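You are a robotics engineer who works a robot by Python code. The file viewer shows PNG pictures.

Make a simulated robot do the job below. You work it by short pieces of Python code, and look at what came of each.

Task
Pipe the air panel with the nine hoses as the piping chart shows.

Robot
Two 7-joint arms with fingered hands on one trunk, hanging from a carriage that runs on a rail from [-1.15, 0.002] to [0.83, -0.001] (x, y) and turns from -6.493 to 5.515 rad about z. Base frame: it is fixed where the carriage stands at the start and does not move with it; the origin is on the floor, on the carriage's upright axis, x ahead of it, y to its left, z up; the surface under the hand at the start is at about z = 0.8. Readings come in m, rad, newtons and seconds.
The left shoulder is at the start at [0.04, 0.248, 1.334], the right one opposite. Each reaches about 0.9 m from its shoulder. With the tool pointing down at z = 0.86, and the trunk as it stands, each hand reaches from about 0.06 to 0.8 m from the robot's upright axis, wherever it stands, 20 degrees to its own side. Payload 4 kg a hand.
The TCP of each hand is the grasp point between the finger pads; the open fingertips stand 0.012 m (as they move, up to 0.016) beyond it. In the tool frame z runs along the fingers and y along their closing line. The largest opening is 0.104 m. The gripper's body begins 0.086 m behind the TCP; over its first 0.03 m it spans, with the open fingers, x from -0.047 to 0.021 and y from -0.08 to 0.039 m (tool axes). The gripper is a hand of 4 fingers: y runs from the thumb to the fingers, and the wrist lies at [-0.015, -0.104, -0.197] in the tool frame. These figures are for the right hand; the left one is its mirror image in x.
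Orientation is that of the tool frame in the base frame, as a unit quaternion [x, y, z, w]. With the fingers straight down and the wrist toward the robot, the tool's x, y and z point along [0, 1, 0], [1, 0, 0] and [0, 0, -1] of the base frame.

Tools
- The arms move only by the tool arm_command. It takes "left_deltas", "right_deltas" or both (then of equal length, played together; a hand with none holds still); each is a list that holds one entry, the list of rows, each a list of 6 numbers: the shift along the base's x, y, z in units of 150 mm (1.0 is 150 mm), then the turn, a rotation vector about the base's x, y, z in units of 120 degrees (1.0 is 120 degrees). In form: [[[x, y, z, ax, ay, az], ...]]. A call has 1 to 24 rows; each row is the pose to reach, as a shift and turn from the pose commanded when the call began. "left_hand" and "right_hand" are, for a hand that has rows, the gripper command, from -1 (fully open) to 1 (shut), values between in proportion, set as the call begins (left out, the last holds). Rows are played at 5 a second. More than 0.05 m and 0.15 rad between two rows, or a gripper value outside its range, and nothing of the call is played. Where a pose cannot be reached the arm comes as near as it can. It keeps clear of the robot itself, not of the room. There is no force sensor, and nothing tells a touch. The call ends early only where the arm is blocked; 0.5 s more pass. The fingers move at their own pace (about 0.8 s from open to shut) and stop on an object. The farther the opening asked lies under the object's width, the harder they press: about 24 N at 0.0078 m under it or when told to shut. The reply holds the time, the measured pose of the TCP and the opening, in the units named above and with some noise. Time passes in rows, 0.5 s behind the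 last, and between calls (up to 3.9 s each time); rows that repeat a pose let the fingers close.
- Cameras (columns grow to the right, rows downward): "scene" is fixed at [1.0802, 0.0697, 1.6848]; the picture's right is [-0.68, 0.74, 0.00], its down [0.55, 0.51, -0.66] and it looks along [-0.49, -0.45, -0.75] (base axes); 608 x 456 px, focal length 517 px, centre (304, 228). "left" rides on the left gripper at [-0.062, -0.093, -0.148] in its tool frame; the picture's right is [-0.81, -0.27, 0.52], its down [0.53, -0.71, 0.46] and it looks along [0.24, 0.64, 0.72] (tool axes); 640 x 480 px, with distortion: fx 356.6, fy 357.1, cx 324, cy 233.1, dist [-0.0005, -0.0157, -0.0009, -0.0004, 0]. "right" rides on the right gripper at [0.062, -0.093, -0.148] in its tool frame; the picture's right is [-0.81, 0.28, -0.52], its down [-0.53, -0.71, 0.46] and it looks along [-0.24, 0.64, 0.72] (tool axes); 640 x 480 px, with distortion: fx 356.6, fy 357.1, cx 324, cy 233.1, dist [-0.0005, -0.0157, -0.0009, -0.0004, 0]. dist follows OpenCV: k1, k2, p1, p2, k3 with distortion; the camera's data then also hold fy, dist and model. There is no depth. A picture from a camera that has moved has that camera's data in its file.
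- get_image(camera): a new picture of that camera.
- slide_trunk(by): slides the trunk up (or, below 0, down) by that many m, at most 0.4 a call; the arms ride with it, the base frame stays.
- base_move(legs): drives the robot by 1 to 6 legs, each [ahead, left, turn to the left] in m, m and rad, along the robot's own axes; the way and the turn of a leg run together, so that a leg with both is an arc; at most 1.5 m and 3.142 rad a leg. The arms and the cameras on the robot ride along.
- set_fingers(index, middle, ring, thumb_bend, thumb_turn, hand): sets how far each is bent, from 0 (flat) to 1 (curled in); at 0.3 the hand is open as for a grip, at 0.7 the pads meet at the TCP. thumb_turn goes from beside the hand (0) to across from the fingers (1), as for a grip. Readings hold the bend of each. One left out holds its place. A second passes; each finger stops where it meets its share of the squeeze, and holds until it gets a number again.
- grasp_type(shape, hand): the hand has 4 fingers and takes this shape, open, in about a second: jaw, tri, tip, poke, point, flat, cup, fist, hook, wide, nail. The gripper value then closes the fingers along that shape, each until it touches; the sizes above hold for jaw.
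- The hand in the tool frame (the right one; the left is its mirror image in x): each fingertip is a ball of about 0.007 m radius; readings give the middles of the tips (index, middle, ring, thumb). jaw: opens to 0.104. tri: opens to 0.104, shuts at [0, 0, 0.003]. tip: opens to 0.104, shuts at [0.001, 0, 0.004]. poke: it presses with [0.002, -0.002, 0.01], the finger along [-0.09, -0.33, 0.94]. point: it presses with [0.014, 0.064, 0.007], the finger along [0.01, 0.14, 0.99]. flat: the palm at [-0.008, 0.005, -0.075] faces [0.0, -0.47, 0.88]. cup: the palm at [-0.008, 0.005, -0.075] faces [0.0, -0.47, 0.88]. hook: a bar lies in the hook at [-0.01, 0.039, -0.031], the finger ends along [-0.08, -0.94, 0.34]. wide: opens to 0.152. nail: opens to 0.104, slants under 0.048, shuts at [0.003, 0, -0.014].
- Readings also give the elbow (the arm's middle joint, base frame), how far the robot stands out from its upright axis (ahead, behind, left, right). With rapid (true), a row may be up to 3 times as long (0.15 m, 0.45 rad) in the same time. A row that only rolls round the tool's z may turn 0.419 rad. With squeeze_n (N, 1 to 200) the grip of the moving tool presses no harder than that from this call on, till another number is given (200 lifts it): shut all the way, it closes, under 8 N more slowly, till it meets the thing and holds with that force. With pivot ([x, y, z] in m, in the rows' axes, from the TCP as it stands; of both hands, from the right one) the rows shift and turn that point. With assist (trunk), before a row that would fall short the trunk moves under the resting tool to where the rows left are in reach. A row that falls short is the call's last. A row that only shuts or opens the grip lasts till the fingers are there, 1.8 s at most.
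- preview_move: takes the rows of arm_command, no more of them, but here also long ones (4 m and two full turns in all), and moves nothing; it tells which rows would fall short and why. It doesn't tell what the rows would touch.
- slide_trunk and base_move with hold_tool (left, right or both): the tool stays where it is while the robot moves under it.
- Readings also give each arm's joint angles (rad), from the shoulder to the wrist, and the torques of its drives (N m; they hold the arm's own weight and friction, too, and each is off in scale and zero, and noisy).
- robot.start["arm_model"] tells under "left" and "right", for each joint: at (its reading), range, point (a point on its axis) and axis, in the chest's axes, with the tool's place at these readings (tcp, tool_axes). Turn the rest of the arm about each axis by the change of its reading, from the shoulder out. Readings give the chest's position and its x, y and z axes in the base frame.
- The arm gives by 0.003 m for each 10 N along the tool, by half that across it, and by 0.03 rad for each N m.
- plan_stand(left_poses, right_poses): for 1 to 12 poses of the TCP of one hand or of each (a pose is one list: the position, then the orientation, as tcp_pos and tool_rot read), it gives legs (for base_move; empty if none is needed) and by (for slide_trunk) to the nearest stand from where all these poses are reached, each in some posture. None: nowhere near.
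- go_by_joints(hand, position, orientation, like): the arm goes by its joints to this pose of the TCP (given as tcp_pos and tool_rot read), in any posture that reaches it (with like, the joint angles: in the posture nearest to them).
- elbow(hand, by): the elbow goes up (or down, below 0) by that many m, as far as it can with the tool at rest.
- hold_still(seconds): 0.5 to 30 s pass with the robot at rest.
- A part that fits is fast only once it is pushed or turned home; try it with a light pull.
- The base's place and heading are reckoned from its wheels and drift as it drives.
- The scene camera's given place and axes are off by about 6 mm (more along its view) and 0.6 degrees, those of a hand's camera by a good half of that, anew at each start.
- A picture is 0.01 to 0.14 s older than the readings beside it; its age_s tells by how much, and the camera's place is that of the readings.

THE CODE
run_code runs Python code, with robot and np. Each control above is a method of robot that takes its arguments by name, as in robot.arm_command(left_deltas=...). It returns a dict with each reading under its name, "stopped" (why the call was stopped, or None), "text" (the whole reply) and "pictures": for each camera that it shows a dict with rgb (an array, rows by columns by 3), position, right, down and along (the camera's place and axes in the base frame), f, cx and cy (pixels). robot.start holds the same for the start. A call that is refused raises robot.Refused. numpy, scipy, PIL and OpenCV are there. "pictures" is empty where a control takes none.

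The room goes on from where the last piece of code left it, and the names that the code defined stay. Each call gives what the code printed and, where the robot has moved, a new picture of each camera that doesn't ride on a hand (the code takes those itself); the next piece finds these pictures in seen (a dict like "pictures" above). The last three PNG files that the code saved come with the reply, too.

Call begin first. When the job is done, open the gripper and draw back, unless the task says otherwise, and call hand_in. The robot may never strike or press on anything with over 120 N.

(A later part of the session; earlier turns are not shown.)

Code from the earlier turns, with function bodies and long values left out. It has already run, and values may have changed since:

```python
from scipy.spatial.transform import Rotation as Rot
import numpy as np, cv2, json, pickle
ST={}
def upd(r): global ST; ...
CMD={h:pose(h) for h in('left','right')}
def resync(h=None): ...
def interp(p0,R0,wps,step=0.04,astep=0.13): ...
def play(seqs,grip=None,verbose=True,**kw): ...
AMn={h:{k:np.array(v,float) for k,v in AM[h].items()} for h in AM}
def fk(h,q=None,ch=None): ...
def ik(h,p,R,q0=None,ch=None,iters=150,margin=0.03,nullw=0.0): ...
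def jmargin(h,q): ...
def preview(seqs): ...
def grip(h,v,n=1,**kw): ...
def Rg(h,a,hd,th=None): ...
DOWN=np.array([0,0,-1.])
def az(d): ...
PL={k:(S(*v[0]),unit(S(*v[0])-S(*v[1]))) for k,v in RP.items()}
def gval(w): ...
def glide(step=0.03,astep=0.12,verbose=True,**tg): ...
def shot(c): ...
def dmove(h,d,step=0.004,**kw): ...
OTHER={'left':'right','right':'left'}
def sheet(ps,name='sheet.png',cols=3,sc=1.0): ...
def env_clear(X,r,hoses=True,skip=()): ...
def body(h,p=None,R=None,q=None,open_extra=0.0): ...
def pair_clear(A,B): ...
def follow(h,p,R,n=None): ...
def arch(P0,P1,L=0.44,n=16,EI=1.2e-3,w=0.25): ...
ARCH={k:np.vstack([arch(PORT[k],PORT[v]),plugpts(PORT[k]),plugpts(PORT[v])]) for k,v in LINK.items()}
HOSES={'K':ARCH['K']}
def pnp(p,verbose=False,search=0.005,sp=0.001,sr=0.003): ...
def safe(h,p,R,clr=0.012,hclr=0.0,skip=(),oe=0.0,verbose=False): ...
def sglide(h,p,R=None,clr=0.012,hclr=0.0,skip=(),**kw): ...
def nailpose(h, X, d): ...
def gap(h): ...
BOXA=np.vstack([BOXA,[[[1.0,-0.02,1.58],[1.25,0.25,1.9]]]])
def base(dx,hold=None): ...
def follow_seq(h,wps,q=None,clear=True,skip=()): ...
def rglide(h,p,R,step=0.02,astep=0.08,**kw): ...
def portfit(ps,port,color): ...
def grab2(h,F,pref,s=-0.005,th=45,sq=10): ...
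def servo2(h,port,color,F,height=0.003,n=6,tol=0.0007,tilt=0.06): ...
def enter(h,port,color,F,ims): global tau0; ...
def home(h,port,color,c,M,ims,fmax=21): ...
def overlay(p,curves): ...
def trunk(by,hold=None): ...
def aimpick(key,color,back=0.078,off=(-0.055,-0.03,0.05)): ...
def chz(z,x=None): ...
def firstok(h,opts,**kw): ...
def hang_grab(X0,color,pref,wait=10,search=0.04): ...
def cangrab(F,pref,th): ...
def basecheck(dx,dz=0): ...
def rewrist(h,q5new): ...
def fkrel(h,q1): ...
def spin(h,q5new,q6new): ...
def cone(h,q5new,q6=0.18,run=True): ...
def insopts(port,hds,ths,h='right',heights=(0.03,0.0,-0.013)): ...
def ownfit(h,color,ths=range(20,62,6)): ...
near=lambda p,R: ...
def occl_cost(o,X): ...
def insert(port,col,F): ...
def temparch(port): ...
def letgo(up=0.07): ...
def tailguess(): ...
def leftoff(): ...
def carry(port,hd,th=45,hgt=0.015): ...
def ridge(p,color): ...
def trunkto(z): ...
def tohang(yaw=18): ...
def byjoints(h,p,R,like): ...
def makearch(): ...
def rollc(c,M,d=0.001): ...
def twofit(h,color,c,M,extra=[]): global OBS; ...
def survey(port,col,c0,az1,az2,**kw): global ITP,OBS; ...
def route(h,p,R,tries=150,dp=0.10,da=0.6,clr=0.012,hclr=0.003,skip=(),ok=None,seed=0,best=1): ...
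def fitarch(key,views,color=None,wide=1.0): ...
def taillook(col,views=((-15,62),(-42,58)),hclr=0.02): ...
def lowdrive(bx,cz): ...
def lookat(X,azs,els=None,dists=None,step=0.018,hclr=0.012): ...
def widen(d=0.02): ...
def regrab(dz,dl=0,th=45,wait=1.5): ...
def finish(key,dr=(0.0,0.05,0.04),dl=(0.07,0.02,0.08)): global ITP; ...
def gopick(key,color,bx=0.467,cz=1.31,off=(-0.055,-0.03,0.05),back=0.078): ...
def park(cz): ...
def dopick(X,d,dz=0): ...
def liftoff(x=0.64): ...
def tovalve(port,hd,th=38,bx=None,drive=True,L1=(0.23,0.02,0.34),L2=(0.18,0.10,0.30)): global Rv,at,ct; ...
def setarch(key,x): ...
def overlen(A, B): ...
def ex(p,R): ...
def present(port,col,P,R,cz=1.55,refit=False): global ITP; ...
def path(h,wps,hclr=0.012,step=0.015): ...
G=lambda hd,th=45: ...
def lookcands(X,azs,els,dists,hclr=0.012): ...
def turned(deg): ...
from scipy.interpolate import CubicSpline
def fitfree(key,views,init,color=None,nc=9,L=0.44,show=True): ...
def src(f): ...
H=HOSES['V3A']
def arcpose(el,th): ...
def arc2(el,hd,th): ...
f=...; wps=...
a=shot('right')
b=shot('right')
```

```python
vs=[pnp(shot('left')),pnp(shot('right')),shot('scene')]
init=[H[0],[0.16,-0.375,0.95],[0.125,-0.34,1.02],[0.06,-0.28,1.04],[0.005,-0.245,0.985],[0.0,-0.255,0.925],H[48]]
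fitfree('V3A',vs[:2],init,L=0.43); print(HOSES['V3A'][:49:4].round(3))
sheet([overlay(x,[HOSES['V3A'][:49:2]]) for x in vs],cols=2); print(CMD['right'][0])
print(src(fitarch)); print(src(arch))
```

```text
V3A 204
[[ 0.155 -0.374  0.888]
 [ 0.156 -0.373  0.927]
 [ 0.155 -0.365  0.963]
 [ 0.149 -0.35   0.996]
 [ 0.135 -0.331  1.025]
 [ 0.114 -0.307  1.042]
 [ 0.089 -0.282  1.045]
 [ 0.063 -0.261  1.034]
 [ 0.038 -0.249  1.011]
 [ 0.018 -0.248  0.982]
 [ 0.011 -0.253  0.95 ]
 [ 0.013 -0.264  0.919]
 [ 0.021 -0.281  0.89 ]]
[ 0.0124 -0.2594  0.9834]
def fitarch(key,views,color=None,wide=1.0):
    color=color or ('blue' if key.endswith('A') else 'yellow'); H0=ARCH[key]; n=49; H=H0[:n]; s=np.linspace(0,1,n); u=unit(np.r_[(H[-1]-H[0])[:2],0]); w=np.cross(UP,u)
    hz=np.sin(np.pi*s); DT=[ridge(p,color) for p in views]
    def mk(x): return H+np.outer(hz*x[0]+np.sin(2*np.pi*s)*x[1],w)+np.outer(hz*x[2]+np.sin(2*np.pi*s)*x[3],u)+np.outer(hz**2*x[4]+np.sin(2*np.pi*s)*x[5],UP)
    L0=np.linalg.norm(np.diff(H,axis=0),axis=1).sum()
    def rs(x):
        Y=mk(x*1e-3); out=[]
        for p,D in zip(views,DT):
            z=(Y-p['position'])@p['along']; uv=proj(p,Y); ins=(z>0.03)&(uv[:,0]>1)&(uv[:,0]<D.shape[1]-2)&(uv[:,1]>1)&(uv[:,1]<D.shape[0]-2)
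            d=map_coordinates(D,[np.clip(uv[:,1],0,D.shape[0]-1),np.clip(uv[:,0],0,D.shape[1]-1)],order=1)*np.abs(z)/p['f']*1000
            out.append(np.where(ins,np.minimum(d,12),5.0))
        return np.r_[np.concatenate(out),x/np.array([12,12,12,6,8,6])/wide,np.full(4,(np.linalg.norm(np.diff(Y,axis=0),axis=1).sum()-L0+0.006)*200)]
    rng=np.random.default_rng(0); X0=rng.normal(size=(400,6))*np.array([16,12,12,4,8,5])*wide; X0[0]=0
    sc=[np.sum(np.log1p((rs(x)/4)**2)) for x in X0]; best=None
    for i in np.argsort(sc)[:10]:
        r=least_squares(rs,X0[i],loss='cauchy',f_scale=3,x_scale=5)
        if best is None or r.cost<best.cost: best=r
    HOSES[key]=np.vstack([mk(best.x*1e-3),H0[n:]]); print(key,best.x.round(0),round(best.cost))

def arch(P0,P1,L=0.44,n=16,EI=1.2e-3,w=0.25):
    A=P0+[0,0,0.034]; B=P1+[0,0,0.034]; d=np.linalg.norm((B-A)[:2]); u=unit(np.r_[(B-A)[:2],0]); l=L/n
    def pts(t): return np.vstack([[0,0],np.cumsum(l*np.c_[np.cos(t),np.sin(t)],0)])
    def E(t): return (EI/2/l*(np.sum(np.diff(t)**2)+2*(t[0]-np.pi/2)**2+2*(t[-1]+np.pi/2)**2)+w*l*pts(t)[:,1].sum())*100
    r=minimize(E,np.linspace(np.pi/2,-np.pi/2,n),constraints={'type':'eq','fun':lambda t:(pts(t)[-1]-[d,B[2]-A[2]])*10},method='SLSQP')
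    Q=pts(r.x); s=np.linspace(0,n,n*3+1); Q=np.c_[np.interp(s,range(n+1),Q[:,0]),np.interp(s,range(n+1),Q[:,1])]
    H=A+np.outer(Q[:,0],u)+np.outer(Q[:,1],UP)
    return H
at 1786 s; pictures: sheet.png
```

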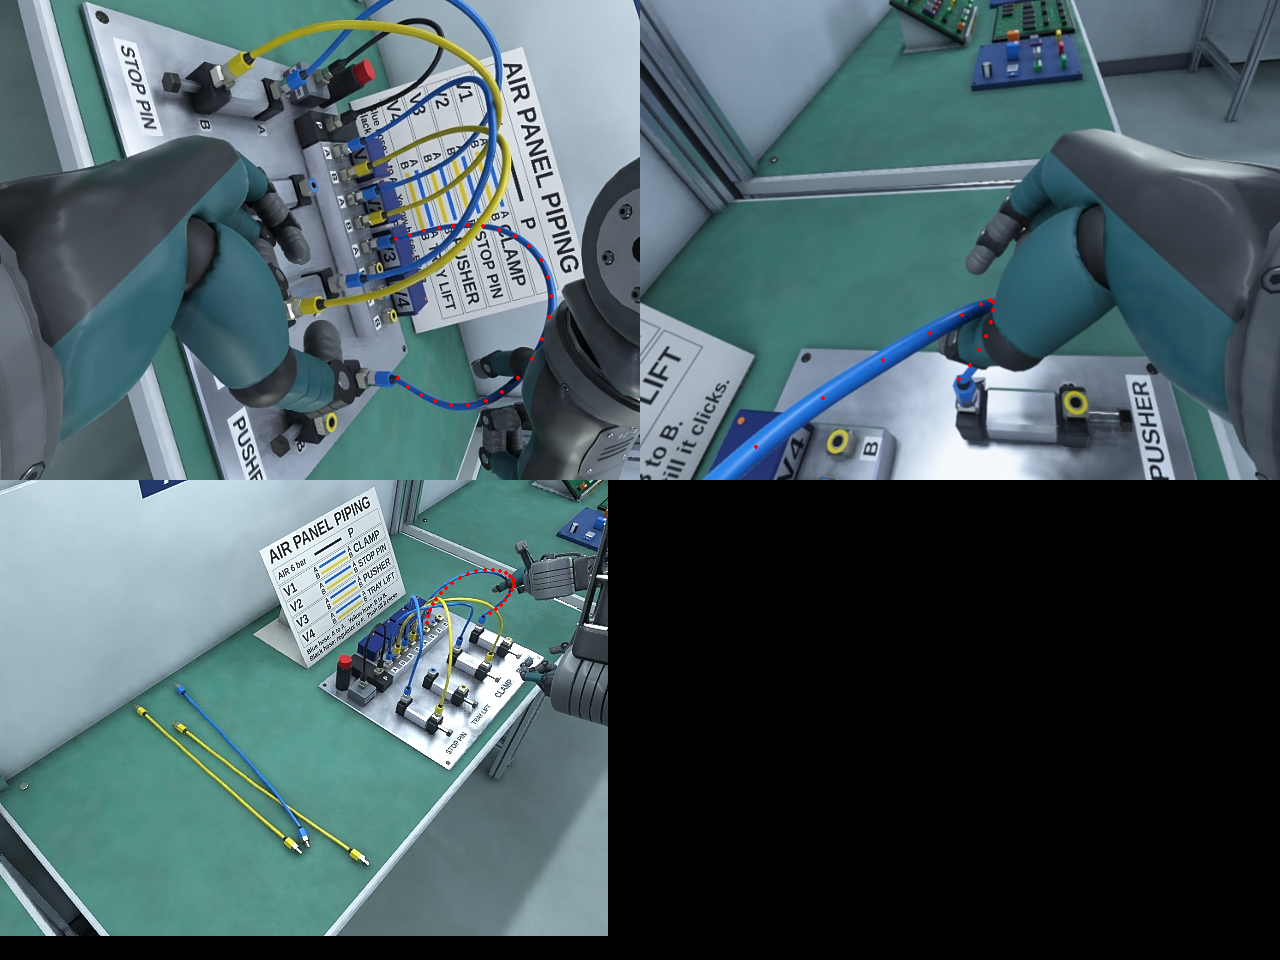

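```python
dmove('right',[-0.012,-0.012,0],step=0.004); upd(robot.hold_still(seconds=2)); a=shot('left')
grip('right',gval(0.05),n=3); upd(robot.hold_still(seconds=2)); b=shot('left'); br=shot('right')
t,R=CMD['right']; glide(right=(t+[0.0,0.03,0.0],R),step=0.006,verbose=False); upd(robot.hold_still(seconds=2)); c=shot('left'); cr=shot('right')
sheet([a,b,c,br,cr],cols=3)
```

```text
at 1796 s; pictures: scene, sheet.png
```

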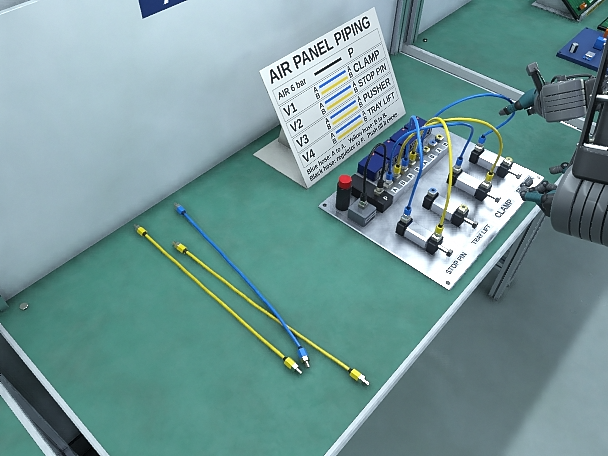

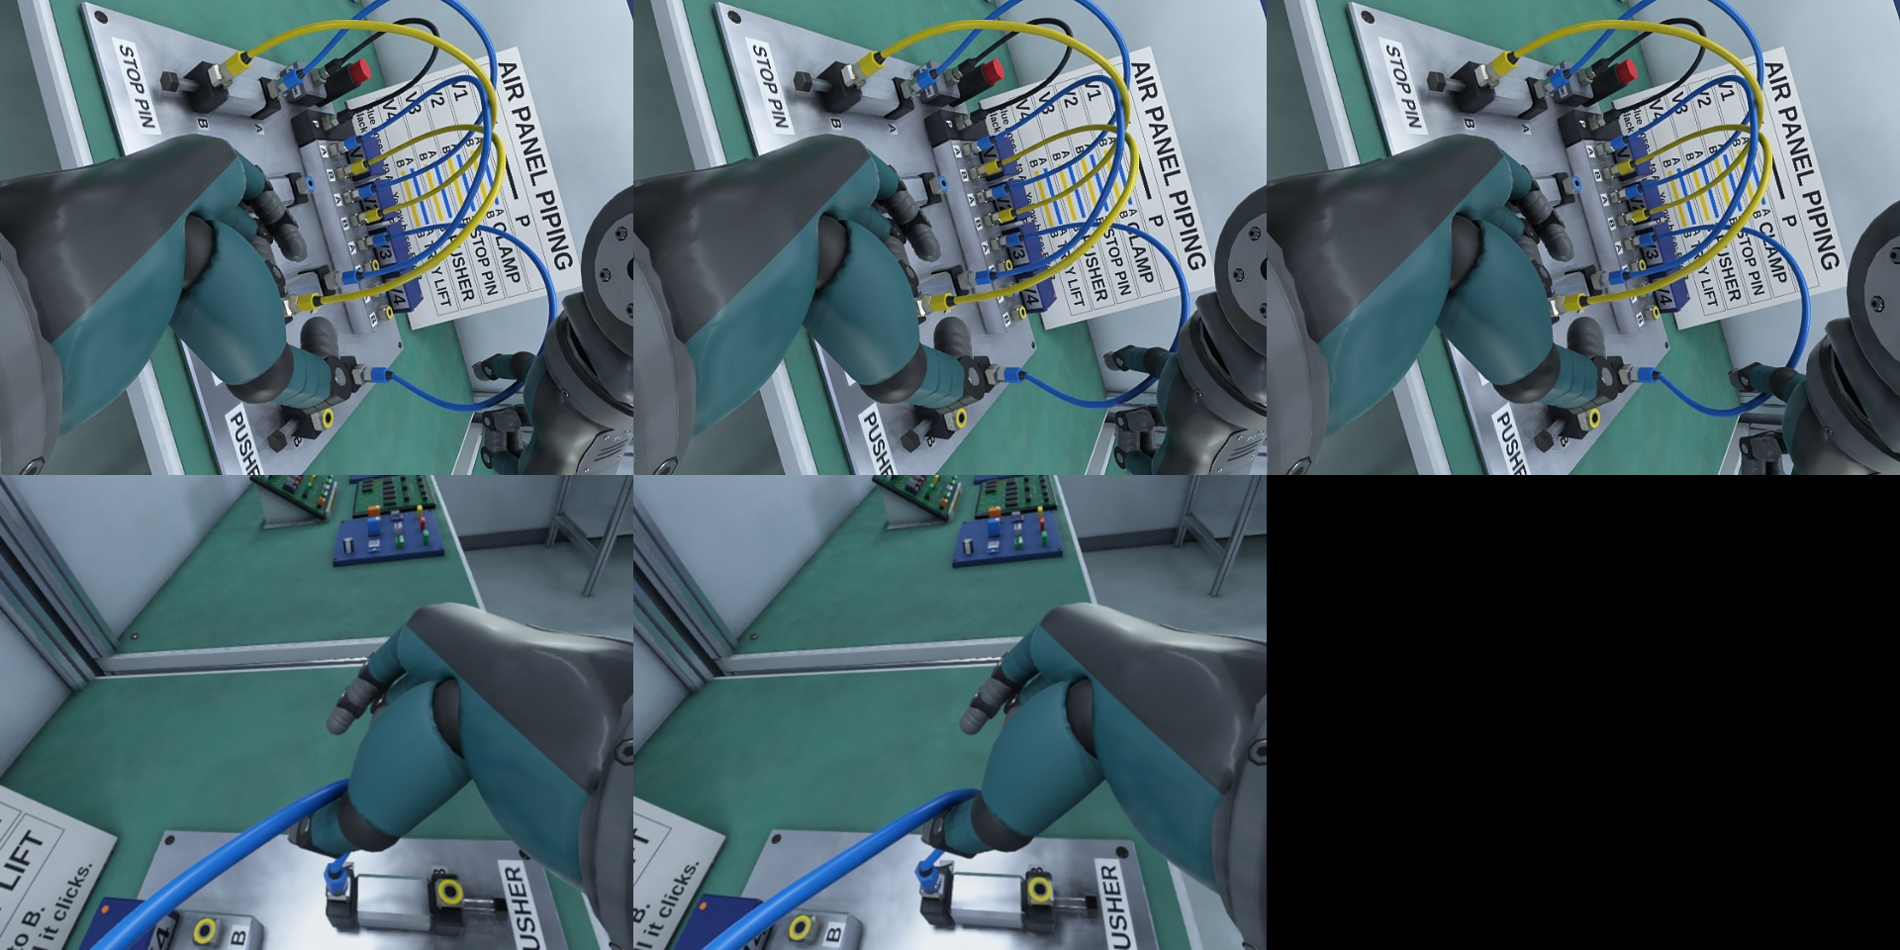

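```python
ims=[]
for k in range(2):
    t,R=CMD['right']; sglide('right',t+[-0.008,0.03,0.0],R,step=0.006,skip=('V3A',)); upd(robot.hold_still(seconds=1.5)); ims+=[shot('left'),shot('right')]
sheet(ims,cols=2); print(CMD['right'][0],ST['right_joint angles'])
```

```text
[-0.0156 -0.1814  0.9834] [-0.59, 0.093, -0.948, 1.817, -1.281, -1.784, 2.941]
at 1803 s; pictures: scene, sheet.png
```

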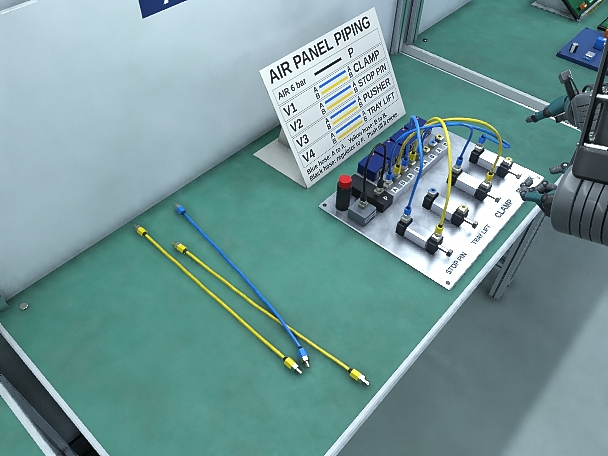

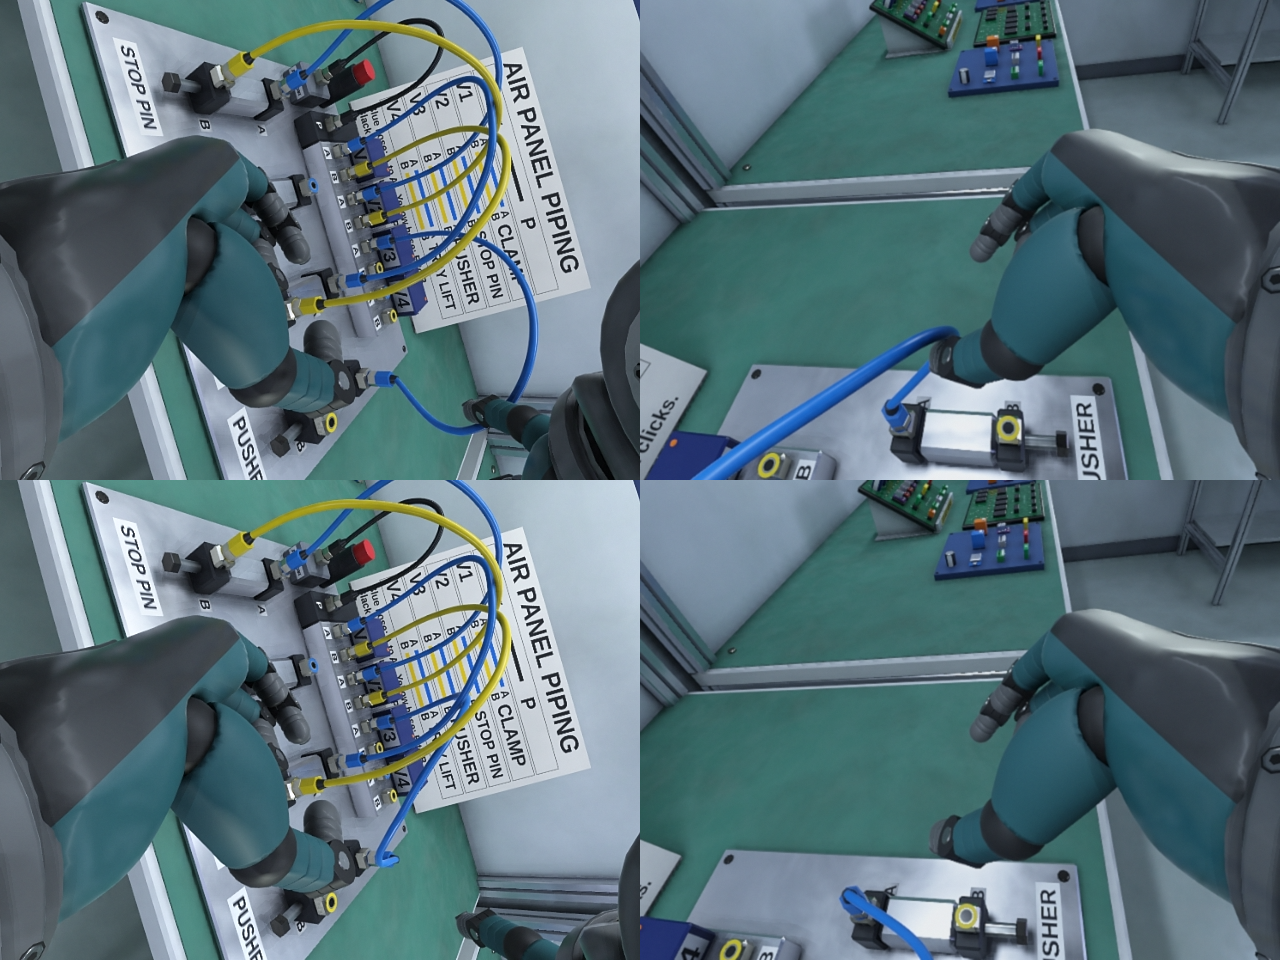

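```python
a=pnp(shot('right')); grip('right',gval(0.032),n=2)
HOSES['V3A']=np.vstack([CubicSpline(np.linspace(0,1,7),[H[0],[0.157,-0.36,0.95],[0.15,-0.31,0.985],[0.13,-0.24,0.97],[0.09,-0.205,0.93],[0.045,-0.23,0.895],H[48]])(np.linspace(0,1,49)),ARCH['V3A'][49:]])
rglide('right',[-0.08,-0.24,1.0],G(-30,45),hclr=0.02,dp=0.05); b=pnp(shot('right'))
rglide('right',[-0.07,-0.28,0.99],G(25,45),hclr=0.02,dp=0.05); upd(robot.hold_still(seconds=1)); c=pnp(shot('right')); l=pnp(shot('left'))
vs=[a,b,c,l]; fitfree('V3A',vs,HOSES['V3A'][:49:6],L=0.43); print(HOSES['V3A'][:49:4].round(3))
for k in ['V1A','V1B','V2A','V2B']: fitarch(k,[b,c,l],wide=2)
sheet([overlay(x,[HOSES[k][:49:2] for k in HOSES if k[0]=='V']) for x in vs],cols=2)
insopts('V3B',[20,30,40,50,60],[45]); insopts('V4A',[20,30,40,50,60],[45]); insopts('V4B',[20,30,40,50,60],[45]); insopts('PB',[-40,-20,0,20],[45]);insopts('TA',[-100,-90,-80,-70,-60],[45,55]);insopts('TB',[-100,-90,-80,-70,-60],[45,55])
```

```text
route right 0 [0.122 0.097 0.077 0.139] [-0.6   1.   -0.81  2.2  -1.09 -0.79  2.7 ]
route right 0 [0.143 0.117 0.242 0.276] [ 0.12  1.18 -1.12  1.94 -0.85  0.2   2.42]
V3A 401
[[ 0.155 -0.374  0.888]
 [ 0.158 -0.37   0.92 ]
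 [ 0.164 -0.357  0.95 ]
 [ 0.167 -0.335  0.976]
 [ 0.166 -0.304  0.992]
 [ 0.156 -0.27   0.994]
 [ 0.138 -0.236  0.984]
 [ 0.118 -0.206  0.969]
 [ 0.094 -0.193  0.947]
 [ 0.068 -0.2    0.924]
 [ 0.047 -0.222  0.906]
 [ 0.033 -0.251  0.895]
 [ 0.021 -0.281  0.89 ]]
V1A [-10.   8. -26. -16. -29.  13.] 570
V1B [-19.   0.   0.  -4.  -9.  -4.] 417
V2A [ -4.  -5.  16.  -6. -13.  -1.] 432
V2B [10. -0.  2.  6.  2.  2.] 373
V3B th 45 20:-2/17 30:-2/14 40:-2/11 50:-2/8 60:-2/6
V4A th 45 20:-2/47 30:-2/44 40:-2/41 50:-2/39 60:-2/35
V4B th 45 20:1/63 30:1/67 40:-2/71 50:-2/69 60:-2/65
PB th 45 -40:10/24 -20:10/24 0:10/18 20:10/9
TA th 45 -100:10/-6 -90:10/2 -80:10/6 -70:10/18 -60:10/19
TA th 55 -100:10/4 -90:10/9 -80:10/22 -70:10/29 -60:10/23
TB th 45 -100:10/50 -90:10/59 -80:10/53 -70:10/44 -60:10/33
TB th 55 -100:10/57 -90:10/61 -80:10/55 -70:10/47 -60:10/36
at 1814 s; pictures: scene, sheet.png
```

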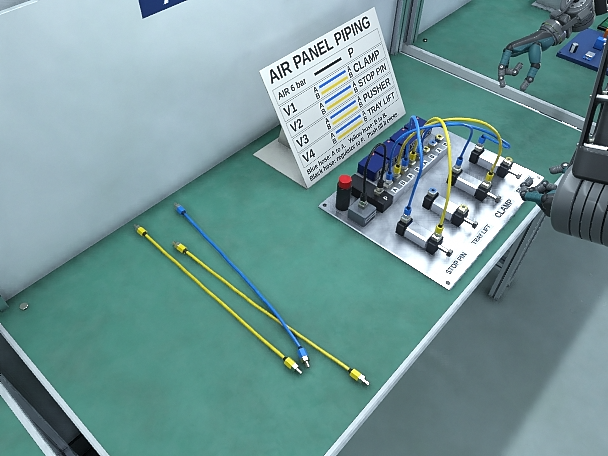

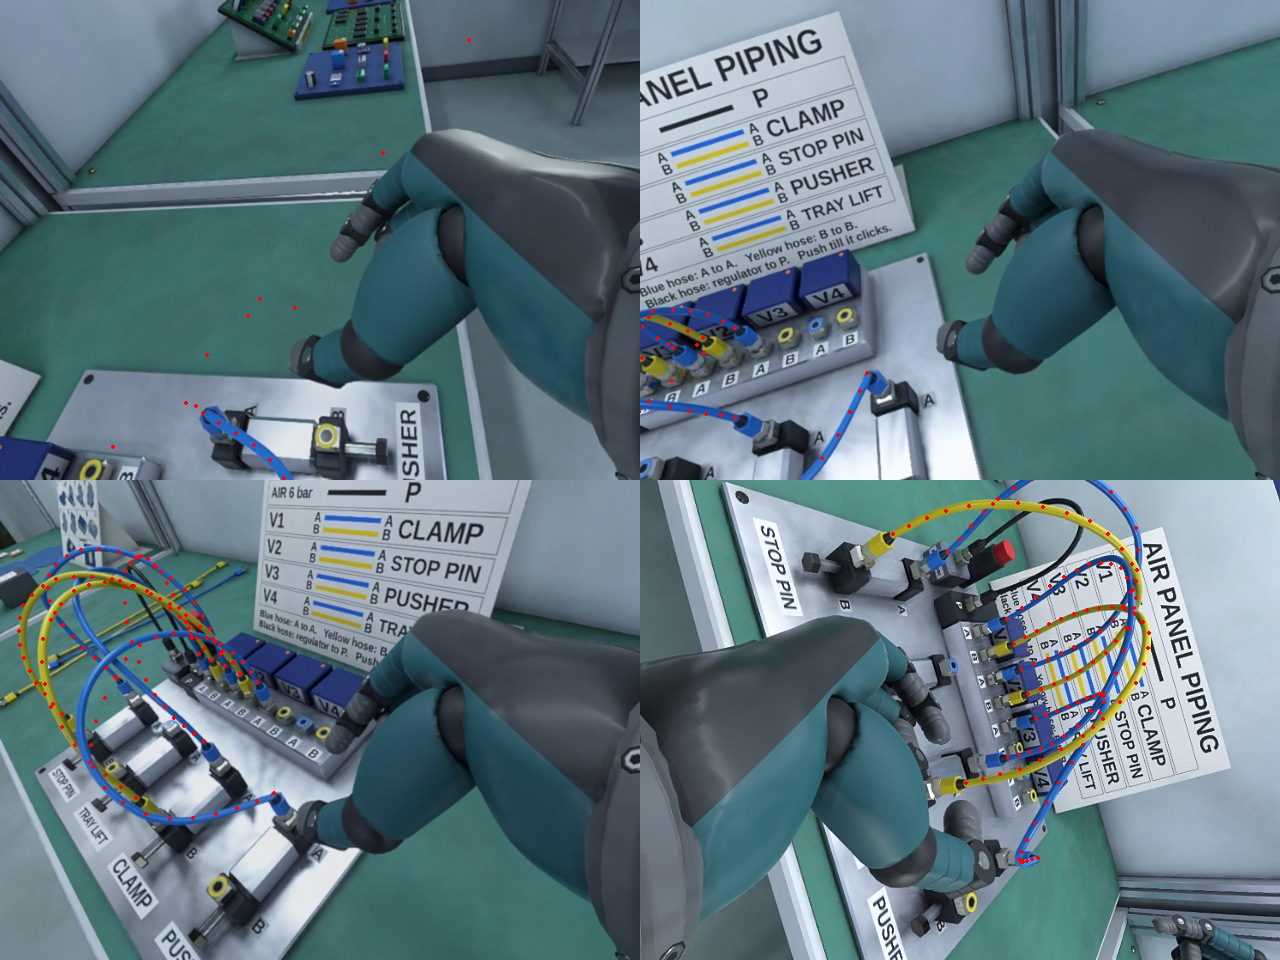

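```python
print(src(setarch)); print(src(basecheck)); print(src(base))
setarch('V1A',np.array([-35,0,0,0,-8,0.]))
fitfree('V1A',[b,c,l],HOSES['V1A'][:49:6],L=0.435); print(HOSES['V1A'][:49:6].round(3))
sheet([overlay(x,[HOSES[k][:49:2] for k in ['V1A']]) for x in (c,l)],cols=2)
rglide('right',[0.08,-0.46,1.24],Rg('right',DOWN,az(0),55),step=0.03,astep=0.12,hclr=0.02,tries=400,dp=0.12)
print(ST['left_joint angles'],ST['left_elbow'],ST['right_joint angles'],PL.keys(),PL['y2f'])
```

```text
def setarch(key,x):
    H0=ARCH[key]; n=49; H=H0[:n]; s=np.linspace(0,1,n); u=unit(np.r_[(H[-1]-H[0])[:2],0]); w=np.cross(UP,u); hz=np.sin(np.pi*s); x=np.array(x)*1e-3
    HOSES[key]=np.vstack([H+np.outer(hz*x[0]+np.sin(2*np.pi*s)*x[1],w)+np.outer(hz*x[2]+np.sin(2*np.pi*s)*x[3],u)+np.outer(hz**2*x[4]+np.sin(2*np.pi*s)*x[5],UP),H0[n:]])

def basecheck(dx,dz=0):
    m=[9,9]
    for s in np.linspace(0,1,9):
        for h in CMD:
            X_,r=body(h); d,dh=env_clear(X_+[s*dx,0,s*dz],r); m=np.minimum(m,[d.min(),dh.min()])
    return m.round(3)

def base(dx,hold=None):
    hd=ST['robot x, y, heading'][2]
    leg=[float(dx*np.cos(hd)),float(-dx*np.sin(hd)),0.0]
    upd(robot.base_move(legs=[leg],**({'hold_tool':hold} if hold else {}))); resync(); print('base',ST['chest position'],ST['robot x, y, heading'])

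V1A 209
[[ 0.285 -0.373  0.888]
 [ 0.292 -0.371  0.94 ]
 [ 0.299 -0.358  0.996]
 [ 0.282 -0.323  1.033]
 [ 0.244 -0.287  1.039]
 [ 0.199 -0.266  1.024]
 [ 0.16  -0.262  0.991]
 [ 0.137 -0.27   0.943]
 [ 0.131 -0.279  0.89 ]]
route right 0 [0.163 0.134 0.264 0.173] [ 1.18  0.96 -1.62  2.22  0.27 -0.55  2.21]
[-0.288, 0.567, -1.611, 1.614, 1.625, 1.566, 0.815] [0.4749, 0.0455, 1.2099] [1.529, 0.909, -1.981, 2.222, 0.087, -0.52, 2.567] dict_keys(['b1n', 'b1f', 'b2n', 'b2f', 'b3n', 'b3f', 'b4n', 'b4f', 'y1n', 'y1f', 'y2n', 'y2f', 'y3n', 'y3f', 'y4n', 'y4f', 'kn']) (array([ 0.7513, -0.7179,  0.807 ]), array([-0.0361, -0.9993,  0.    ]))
at 1818 s; pictures: scene, sheet.png
```

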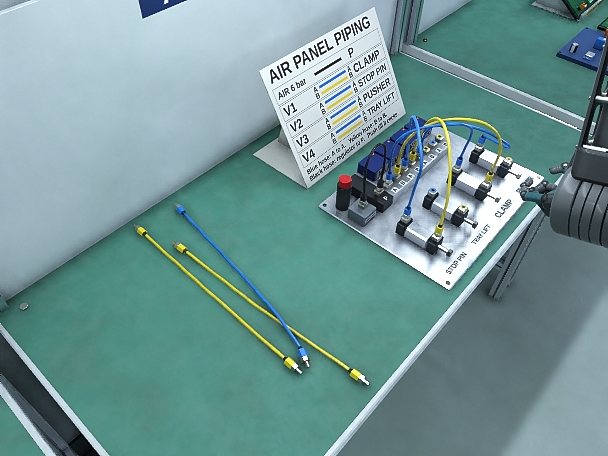

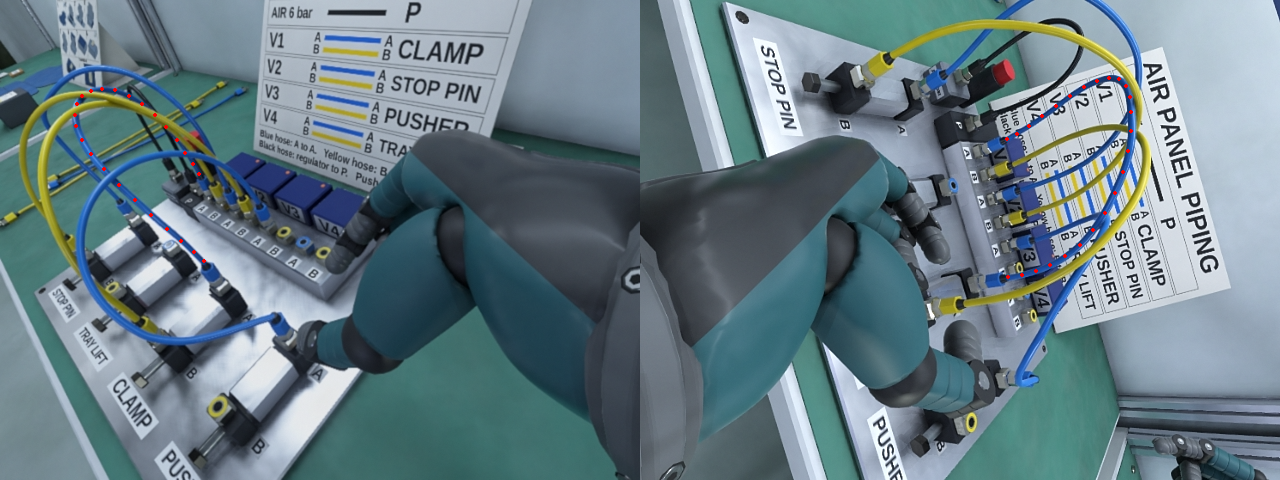

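```python
c0,a0=PL['y2f']; pn,Rn=nailpose('left',c0-0.078*a0,-a0); print(pn)
rglide('left',[0.27,-0.10,1.08],CMD['left'][1],hclr=0.02,dp=0.04,da=0.2)
rglide('left',[0.42,-0.42,1.22],Rn,step=0.03,astep=0.12,hclr=0.025,tries=400,dp=0.12)
print(ST['left_joint angles'],ST['left_elbow'],basecheck(0.27))
```

```text
[ 0.7532 -0.6419  0.7922]
route left 0 [0.14  0.088 0.377 0.392] [-0.51  1.04 -1.46  2.12  1.51  1.56  0.79]
route left 0 [0.214 0.086 0.284 0.279] [-0.61  2.01  0.19  1.87 -0.55  0.93  1.5 ]
[-0.576, 2.054, 0.141, 1.89, -0.539, 0.908, 1.489] [0.6124, -0.1469, 1.6033] [0.114 0.208]
at 1830 s; pictures: scene
```

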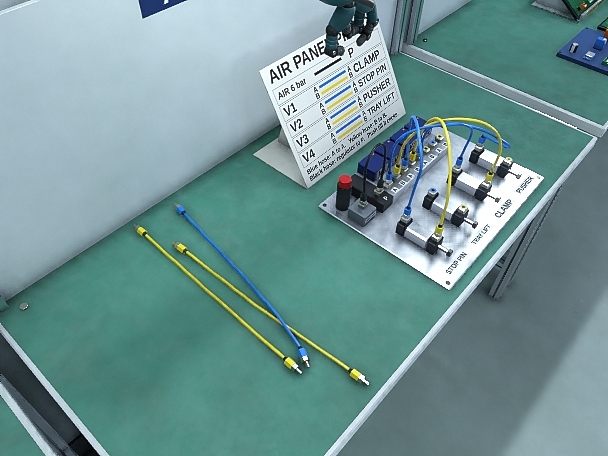

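```python
base(0.25)
Xp,dp=gopick('y2','yellow',0.57,1.24)
print(ST['left_joint angles'],gap('left'))
```

```text
base [0.3297, -0.0011, 1.4909] [0.3311, -0.0041, -1.567]
route right 0 [0.253 0.238 0.307 0.214] [ 1.98  1.35 -1.93  2.26  1.74 -0.41  1.12]
route left 0 [0.152 0.261 0.313 0.235] [-0.92  2.32  0.45  1.86 -0.38  0.68  1.57]
trunk [0.3294, -0.0011, 1.2406] None
base [0.5684, -0.0018, 1.2403] [0.5724, -0.001, -1.567]
[ 0.7878 -0.4597  0.9494] [-0.922, 2.323, 0.449, 1.859, -0.372, 0.679, 1.566] [1.0448, -0.2384, 1.3581] [ 0.4488 -0.4704  1.1715] [2.349, 1.293, -2.328, 2.258, 1.864, -0.328, 1.052]
Traceback (most recent call last):
  File "code255", line 2, in <module>
    Xp,dp=gopick('y2','yellow',0.57,1.24)
          ~~~~~~^^^^^^^^^^^^^^^^^^^^^^^^^
  File "code206", line 13, in gopick
    X,d,im=aimpick(key,color,back=back,off=off); sheet([im],cols=1); return X,d
           ~~~~~~~^^^^^^^^^^^^^^^^^^^^^^^^^^^^^
  File "code132", line 4, in aimpick
    sglide('left',pn+np.array(off),Rn); upd(robot.hold_still(seconds=0.5)); p=shot('left')
    ~~~~~~^^^^^^^^^^^^^^^^^^^^^^^^^^^^
  File "code86", line 51, in sglide
    if not ok: raise RuntimeError(f'unsafe {h} {m}')
               ^^^^^^^^^^^^^^^^^^^^^^^^^^^^^^^^^^^^^
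RuntimeError: unsafe left ik
at 1845 s; pictures: scene
```

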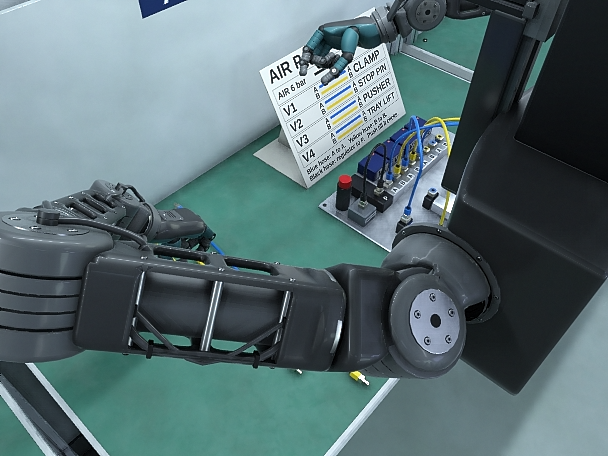

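```python
for off in [(0,0,0),(0,0,0.04),(-0.055,-0.01,0.06),(-0.055,0.0,0.05),(-0.045,-0.01,0.05),(-0.04,0.0,0.05)]:
    print(off,safe('left',pn+np.array(off),Rn),preview({'left':interp(*CMD['left'],[(pn+np.array(off),Rn)],0.03,0.12)})[0])
f=follow('left',pn,Rn); print(None if f is None else f[-1][2].round(2))
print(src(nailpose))
```

```text
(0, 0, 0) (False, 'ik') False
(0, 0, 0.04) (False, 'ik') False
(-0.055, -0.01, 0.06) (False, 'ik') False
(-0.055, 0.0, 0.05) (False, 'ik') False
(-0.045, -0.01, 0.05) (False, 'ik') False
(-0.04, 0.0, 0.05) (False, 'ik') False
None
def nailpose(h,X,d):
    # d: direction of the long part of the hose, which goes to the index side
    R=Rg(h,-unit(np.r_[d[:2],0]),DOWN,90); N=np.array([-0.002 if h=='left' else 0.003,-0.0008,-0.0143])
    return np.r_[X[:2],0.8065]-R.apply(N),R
at 1845 s; pictures: scene
```

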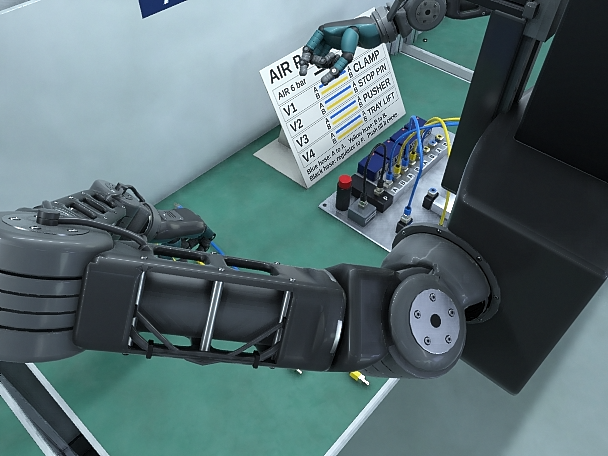

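```python
print(preview({'left':interp(*CMD['left'],[(pn+[0,0,0.04],Rn)],0.03,0.12)})[1][:900])
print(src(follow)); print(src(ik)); print([j['range'] for j in robot.start['arm_model']['left']['joints']] if 'joints' in robot.start['arm_model']['left'] else robot.start['arm_model']['left'])
```

```text
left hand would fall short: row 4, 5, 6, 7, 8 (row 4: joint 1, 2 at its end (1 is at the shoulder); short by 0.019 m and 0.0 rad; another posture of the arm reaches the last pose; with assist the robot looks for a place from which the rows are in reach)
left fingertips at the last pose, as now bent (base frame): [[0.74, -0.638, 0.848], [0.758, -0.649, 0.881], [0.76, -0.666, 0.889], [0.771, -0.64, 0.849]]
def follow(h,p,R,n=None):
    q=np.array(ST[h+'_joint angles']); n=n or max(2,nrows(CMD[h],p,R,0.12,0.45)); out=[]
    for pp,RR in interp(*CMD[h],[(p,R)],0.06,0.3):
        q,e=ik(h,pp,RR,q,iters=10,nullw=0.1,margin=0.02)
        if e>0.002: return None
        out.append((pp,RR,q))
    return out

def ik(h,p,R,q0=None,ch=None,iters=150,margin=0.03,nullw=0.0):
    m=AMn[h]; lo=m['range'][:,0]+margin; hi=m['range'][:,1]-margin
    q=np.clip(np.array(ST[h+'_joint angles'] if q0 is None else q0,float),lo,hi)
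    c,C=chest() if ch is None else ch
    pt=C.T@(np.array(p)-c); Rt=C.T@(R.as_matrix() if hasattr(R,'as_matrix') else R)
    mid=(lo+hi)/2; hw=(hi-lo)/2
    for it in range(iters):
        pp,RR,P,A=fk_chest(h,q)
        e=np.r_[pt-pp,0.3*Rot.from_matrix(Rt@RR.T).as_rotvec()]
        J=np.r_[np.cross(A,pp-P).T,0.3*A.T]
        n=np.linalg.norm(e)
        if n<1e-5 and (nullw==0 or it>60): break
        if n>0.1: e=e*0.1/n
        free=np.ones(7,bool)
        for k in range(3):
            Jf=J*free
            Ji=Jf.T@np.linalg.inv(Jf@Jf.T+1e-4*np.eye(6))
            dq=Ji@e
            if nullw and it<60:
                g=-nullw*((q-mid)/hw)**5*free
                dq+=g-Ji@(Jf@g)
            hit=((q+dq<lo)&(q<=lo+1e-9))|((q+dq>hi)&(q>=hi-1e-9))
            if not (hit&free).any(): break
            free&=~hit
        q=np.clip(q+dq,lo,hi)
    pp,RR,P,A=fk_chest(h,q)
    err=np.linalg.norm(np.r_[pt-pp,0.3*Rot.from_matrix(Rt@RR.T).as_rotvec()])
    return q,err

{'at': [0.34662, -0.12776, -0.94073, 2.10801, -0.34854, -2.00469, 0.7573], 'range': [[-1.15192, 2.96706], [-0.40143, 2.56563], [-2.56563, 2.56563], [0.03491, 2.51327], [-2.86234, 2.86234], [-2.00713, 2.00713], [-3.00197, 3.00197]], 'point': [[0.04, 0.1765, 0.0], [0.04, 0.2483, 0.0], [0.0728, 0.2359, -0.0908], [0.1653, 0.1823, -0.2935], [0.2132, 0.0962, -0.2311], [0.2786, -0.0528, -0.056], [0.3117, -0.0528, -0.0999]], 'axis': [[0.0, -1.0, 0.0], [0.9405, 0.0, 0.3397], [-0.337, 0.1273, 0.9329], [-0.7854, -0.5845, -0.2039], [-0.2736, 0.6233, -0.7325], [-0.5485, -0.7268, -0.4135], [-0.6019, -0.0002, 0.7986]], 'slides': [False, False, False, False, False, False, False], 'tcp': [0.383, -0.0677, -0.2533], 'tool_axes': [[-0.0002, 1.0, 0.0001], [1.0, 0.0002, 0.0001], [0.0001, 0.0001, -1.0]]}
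at 1845 s; pictures: scene
```

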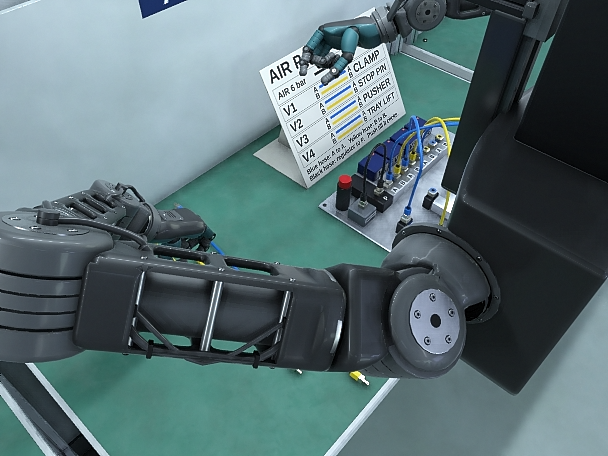

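```python
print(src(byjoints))
rng=np.random.default_rng(0); sols=[]
for k in range(40):
    q0=rng.uniform(AMn['left']['range'][:,0],AMn['left']['range'][:,1]); q,e=ik('left',pn,Rn,q0,nullw=0.1)
    if e<0.001: sols.append(q)
sols.sort(key=lambda q:-jmargin('left',q).min())
for q in sols[:14]:
    q2,e2=ik('left',CMD['left'][0],CMD['left'][1],q,nullw=0.1); print(q.round(2),jmargin('left',q).min().round(2),'| here',q2.round(2),round(e2,4))
```

```text
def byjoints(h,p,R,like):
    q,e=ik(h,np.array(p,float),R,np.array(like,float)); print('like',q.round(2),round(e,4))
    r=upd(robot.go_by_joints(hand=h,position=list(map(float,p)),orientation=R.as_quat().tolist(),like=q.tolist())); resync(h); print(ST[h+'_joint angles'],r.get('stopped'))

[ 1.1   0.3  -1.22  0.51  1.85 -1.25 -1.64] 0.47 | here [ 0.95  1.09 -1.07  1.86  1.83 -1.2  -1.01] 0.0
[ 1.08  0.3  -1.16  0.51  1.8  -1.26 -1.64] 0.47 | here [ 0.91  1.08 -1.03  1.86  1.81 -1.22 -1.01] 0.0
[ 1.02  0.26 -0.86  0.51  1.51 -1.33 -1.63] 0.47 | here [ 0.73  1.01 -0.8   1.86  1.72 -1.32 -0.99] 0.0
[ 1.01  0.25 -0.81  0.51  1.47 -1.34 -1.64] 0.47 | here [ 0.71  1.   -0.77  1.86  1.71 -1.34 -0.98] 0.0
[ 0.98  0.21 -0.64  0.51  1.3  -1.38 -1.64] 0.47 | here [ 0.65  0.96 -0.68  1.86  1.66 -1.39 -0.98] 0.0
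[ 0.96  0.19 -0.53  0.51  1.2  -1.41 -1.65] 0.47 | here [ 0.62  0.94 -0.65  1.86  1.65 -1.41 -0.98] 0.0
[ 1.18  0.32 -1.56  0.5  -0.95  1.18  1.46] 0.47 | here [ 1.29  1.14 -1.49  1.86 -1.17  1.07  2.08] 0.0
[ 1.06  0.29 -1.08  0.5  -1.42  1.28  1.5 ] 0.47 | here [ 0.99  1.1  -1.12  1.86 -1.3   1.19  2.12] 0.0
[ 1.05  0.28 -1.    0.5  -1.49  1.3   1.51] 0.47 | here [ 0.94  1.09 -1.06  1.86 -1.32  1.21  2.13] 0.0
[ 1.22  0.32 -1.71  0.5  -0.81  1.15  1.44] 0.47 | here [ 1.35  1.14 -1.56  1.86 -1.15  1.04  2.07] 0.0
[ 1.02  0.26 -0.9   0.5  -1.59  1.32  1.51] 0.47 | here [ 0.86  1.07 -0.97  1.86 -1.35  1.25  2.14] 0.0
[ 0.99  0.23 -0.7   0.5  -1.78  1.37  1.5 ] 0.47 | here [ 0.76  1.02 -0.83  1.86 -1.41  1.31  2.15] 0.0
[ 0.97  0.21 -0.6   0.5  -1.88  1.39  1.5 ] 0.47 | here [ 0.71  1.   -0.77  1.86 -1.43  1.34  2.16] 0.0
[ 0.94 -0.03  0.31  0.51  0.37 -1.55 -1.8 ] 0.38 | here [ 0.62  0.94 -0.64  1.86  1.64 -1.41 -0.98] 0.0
at 1845 s; pictures: none, as the robot has not moved
```

```python
upd(robot.elbow(hand='left',by=-0.2)); resync(); print(ST['left_joint angles'],ST['left_elbow'])
for off in [(0,0,0),(-0.055,-0.03,0.05),(-0.055,-0.01,0.06)]:
    print(off,safe('left',pn+np.array(off),Rn),preview({'left':interp(*CMD['left'],[(pn+np.array(off),Rn)],0.03,0.12)})[0])
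```

```text
[-1.117, 2.143, 0.754, 1.861, -0.731, 0.787, 1.827] [1.0786, -0.222, 1.3031]
(0, 0, 0) (False, 'ik') False
(-0.055, -0.03, 0.05) (False, 'ik') False
(-0.055, -0.01, 0.06) (False, 'ik') False
at 1846 s; pictures: scene
```

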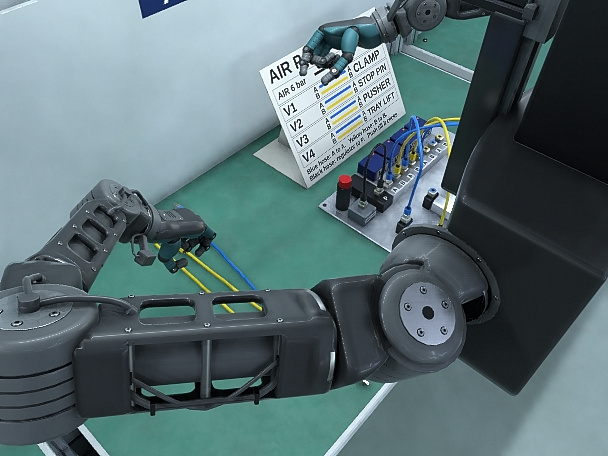

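```python
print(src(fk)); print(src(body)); print(BOXA.round(2).tolist())
def jsweep(h,q1):
    q0=np.array(ST[h+'_joint angles']); m=[9,9,9]; P=[]
    for s in np.linspace(0,1,21):
        q=q0+s*(q1-q0); f=fk(h,q); p,R=f[0],f[1]; R=R if hasattr(R,'as_quat') else Rot.from_matrix(R)
        A=body(h,p,R,q); d,dh=env_clear(*A); m=np.minimum(m,[d.min(),dh.min(),pair_clear(A,body(OTHER[h]))]); P.append(p)
    return m.round(3),np.array(P)[::4].round(2)
for tgt in ([0.78,-0.46,0.98],[0.74,-0.52,0.98]):
  for like in ([1.29,1.14,-1.49,1.86,-1.17,1.07,2.08],[0.76,1.02,-0.83,1.86,-1.41,1.31,2.15]):
    q1,e=ik('left',np.array(tgt),Rn,np.array(like)); print(q1.round(2),e,*jsweep('left',q1))
```

```text
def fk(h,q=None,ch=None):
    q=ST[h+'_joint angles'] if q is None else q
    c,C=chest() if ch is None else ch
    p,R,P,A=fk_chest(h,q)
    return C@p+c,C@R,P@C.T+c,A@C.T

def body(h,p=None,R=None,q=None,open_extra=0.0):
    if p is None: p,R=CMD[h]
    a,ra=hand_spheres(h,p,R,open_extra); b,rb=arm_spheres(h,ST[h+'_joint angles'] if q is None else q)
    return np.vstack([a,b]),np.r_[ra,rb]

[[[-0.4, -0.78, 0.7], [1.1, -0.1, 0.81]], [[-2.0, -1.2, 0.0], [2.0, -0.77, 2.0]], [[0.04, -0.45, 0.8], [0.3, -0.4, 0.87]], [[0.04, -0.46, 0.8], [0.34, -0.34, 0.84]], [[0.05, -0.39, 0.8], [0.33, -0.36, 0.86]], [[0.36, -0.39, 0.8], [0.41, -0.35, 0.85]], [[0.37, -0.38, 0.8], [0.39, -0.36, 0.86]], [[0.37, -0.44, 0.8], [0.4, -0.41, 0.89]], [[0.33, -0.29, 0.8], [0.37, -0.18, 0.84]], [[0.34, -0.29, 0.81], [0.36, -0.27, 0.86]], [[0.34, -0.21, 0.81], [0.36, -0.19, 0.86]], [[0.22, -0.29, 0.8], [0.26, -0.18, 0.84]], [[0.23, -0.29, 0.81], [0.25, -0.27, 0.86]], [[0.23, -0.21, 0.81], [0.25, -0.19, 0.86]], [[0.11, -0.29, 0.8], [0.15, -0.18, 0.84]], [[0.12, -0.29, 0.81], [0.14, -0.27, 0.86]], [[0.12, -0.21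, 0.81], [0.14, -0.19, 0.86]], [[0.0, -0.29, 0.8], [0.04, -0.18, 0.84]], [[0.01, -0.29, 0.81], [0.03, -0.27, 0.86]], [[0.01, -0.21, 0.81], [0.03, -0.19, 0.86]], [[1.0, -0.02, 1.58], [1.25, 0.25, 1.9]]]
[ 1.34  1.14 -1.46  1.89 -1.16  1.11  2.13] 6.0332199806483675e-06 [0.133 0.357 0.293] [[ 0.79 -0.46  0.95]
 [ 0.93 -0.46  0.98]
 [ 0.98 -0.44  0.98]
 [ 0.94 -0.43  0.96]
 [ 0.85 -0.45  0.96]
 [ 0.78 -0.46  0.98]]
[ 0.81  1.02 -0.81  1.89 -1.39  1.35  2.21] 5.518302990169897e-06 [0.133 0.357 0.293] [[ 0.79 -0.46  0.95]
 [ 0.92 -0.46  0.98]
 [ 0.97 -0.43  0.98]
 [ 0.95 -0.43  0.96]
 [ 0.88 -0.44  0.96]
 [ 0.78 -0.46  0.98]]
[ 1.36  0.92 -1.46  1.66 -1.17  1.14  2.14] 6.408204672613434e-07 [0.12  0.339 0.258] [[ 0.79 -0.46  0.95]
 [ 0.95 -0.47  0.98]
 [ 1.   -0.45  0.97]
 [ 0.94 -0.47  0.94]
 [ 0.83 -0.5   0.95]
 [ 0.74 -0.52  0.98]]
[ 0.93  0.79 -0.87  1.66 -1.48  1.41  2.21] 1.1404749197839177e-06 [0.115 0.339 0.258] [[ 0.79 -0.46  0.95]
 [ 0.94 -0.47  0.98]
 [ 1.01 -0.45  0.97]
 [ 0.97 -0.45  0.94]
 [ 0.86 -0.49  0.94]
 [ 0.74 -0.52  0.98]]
at 1846 s; pictures: none, as the robot has not moved
```

```python
byjoints('left',[0.76,-0.47,0.99],Rn,[1.34,1.14,-1.46,1.89,-1.16,1.11,2.13])
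for off in [(-0.055,-0.03,0.05),(-0.055,-0.01,0.06),(-0.045,0,0.05)]:
    ok=safe('left',pn+np.array(off),Rn)[0] and preview({'left':interp(*CMD['left'],[(pn+np.array(off),Rn)],0.03,0.12)})[0]; print(off,ok)
    if ok: break
Xp,dp,im=aimpick('y2','yellow',off=off); sheet([im],cols=1); print(ST['left_joint angles'],gap('left'))
```

```text
like [ 1.36  1.08 -1.46  1.86 -1.17  1.12  2.18] 0.0
[1.333, 1.07, -1.424, 1.859, -1.185, 1.131, 2.185] None
(-0.055, -0.03, 0.05) True
plug [ 0.7519 -0.7114  0.8069] [-0.02 -1.    0.  ] [np.float64(0.247)] pinch [ 0.7536 -0.6334  0.8037] [0.03 1.   0.  ] width [6.6 6.5 6.5 6.6 6.6 6.5 6.4 6.5 6.3 6.3 6.2 6.3 6.3 6.3 6.3]
[1.257, 0.054, -1.393, 0.155, -1.107, 1.307, 1.452] 33.4
at 1855 s; pictures: scene, sheet.png
```

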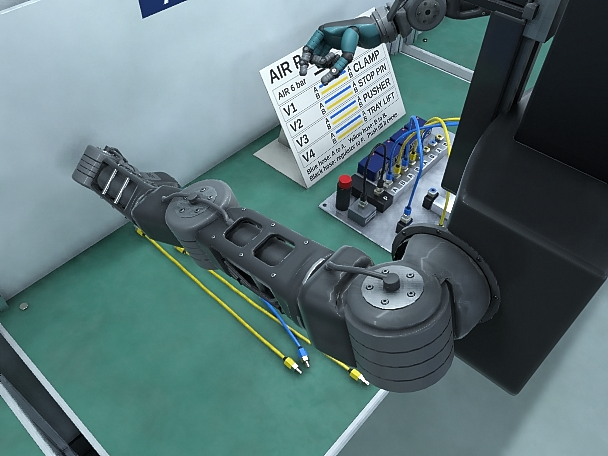

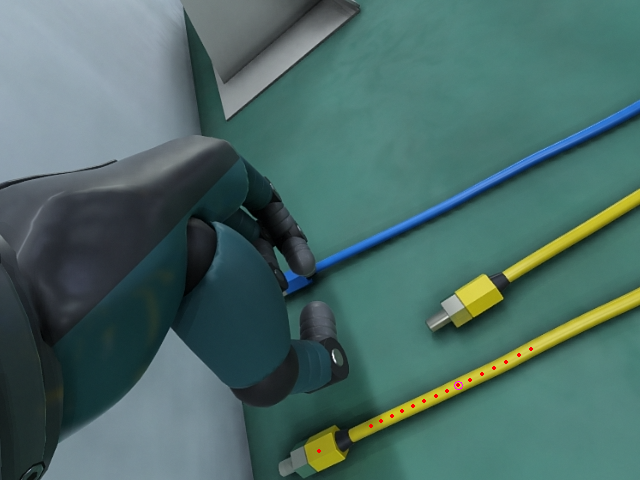

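```python
ims=dopick(Xp,dp,dz=0); sheet(ims,cols=3)
```

```text
Traceback (most recent call last):
  File "code262", line 1, in <module>
    ims=dopick(Xp,dp,dz=0); sheet(ims,cols=3)
  File "code211", line 3, in dopick
    sglide('left',pn+[0,0,0.04],Rn)
    ~~~~~~^^^^^^^^^^^^^^^^^^^^^^^^^
  File "code86", line 51, in sglide
    if not ok: raise RuntimeError(f'unsafe {h} {m}')
               ^^^^^^^^^^^^^^^^^^^^^^^^^^^^^^^^^^^^^
RuntimeError: unsafe left ik
at 1855 s; pictures: none, as the robot has not moved
```

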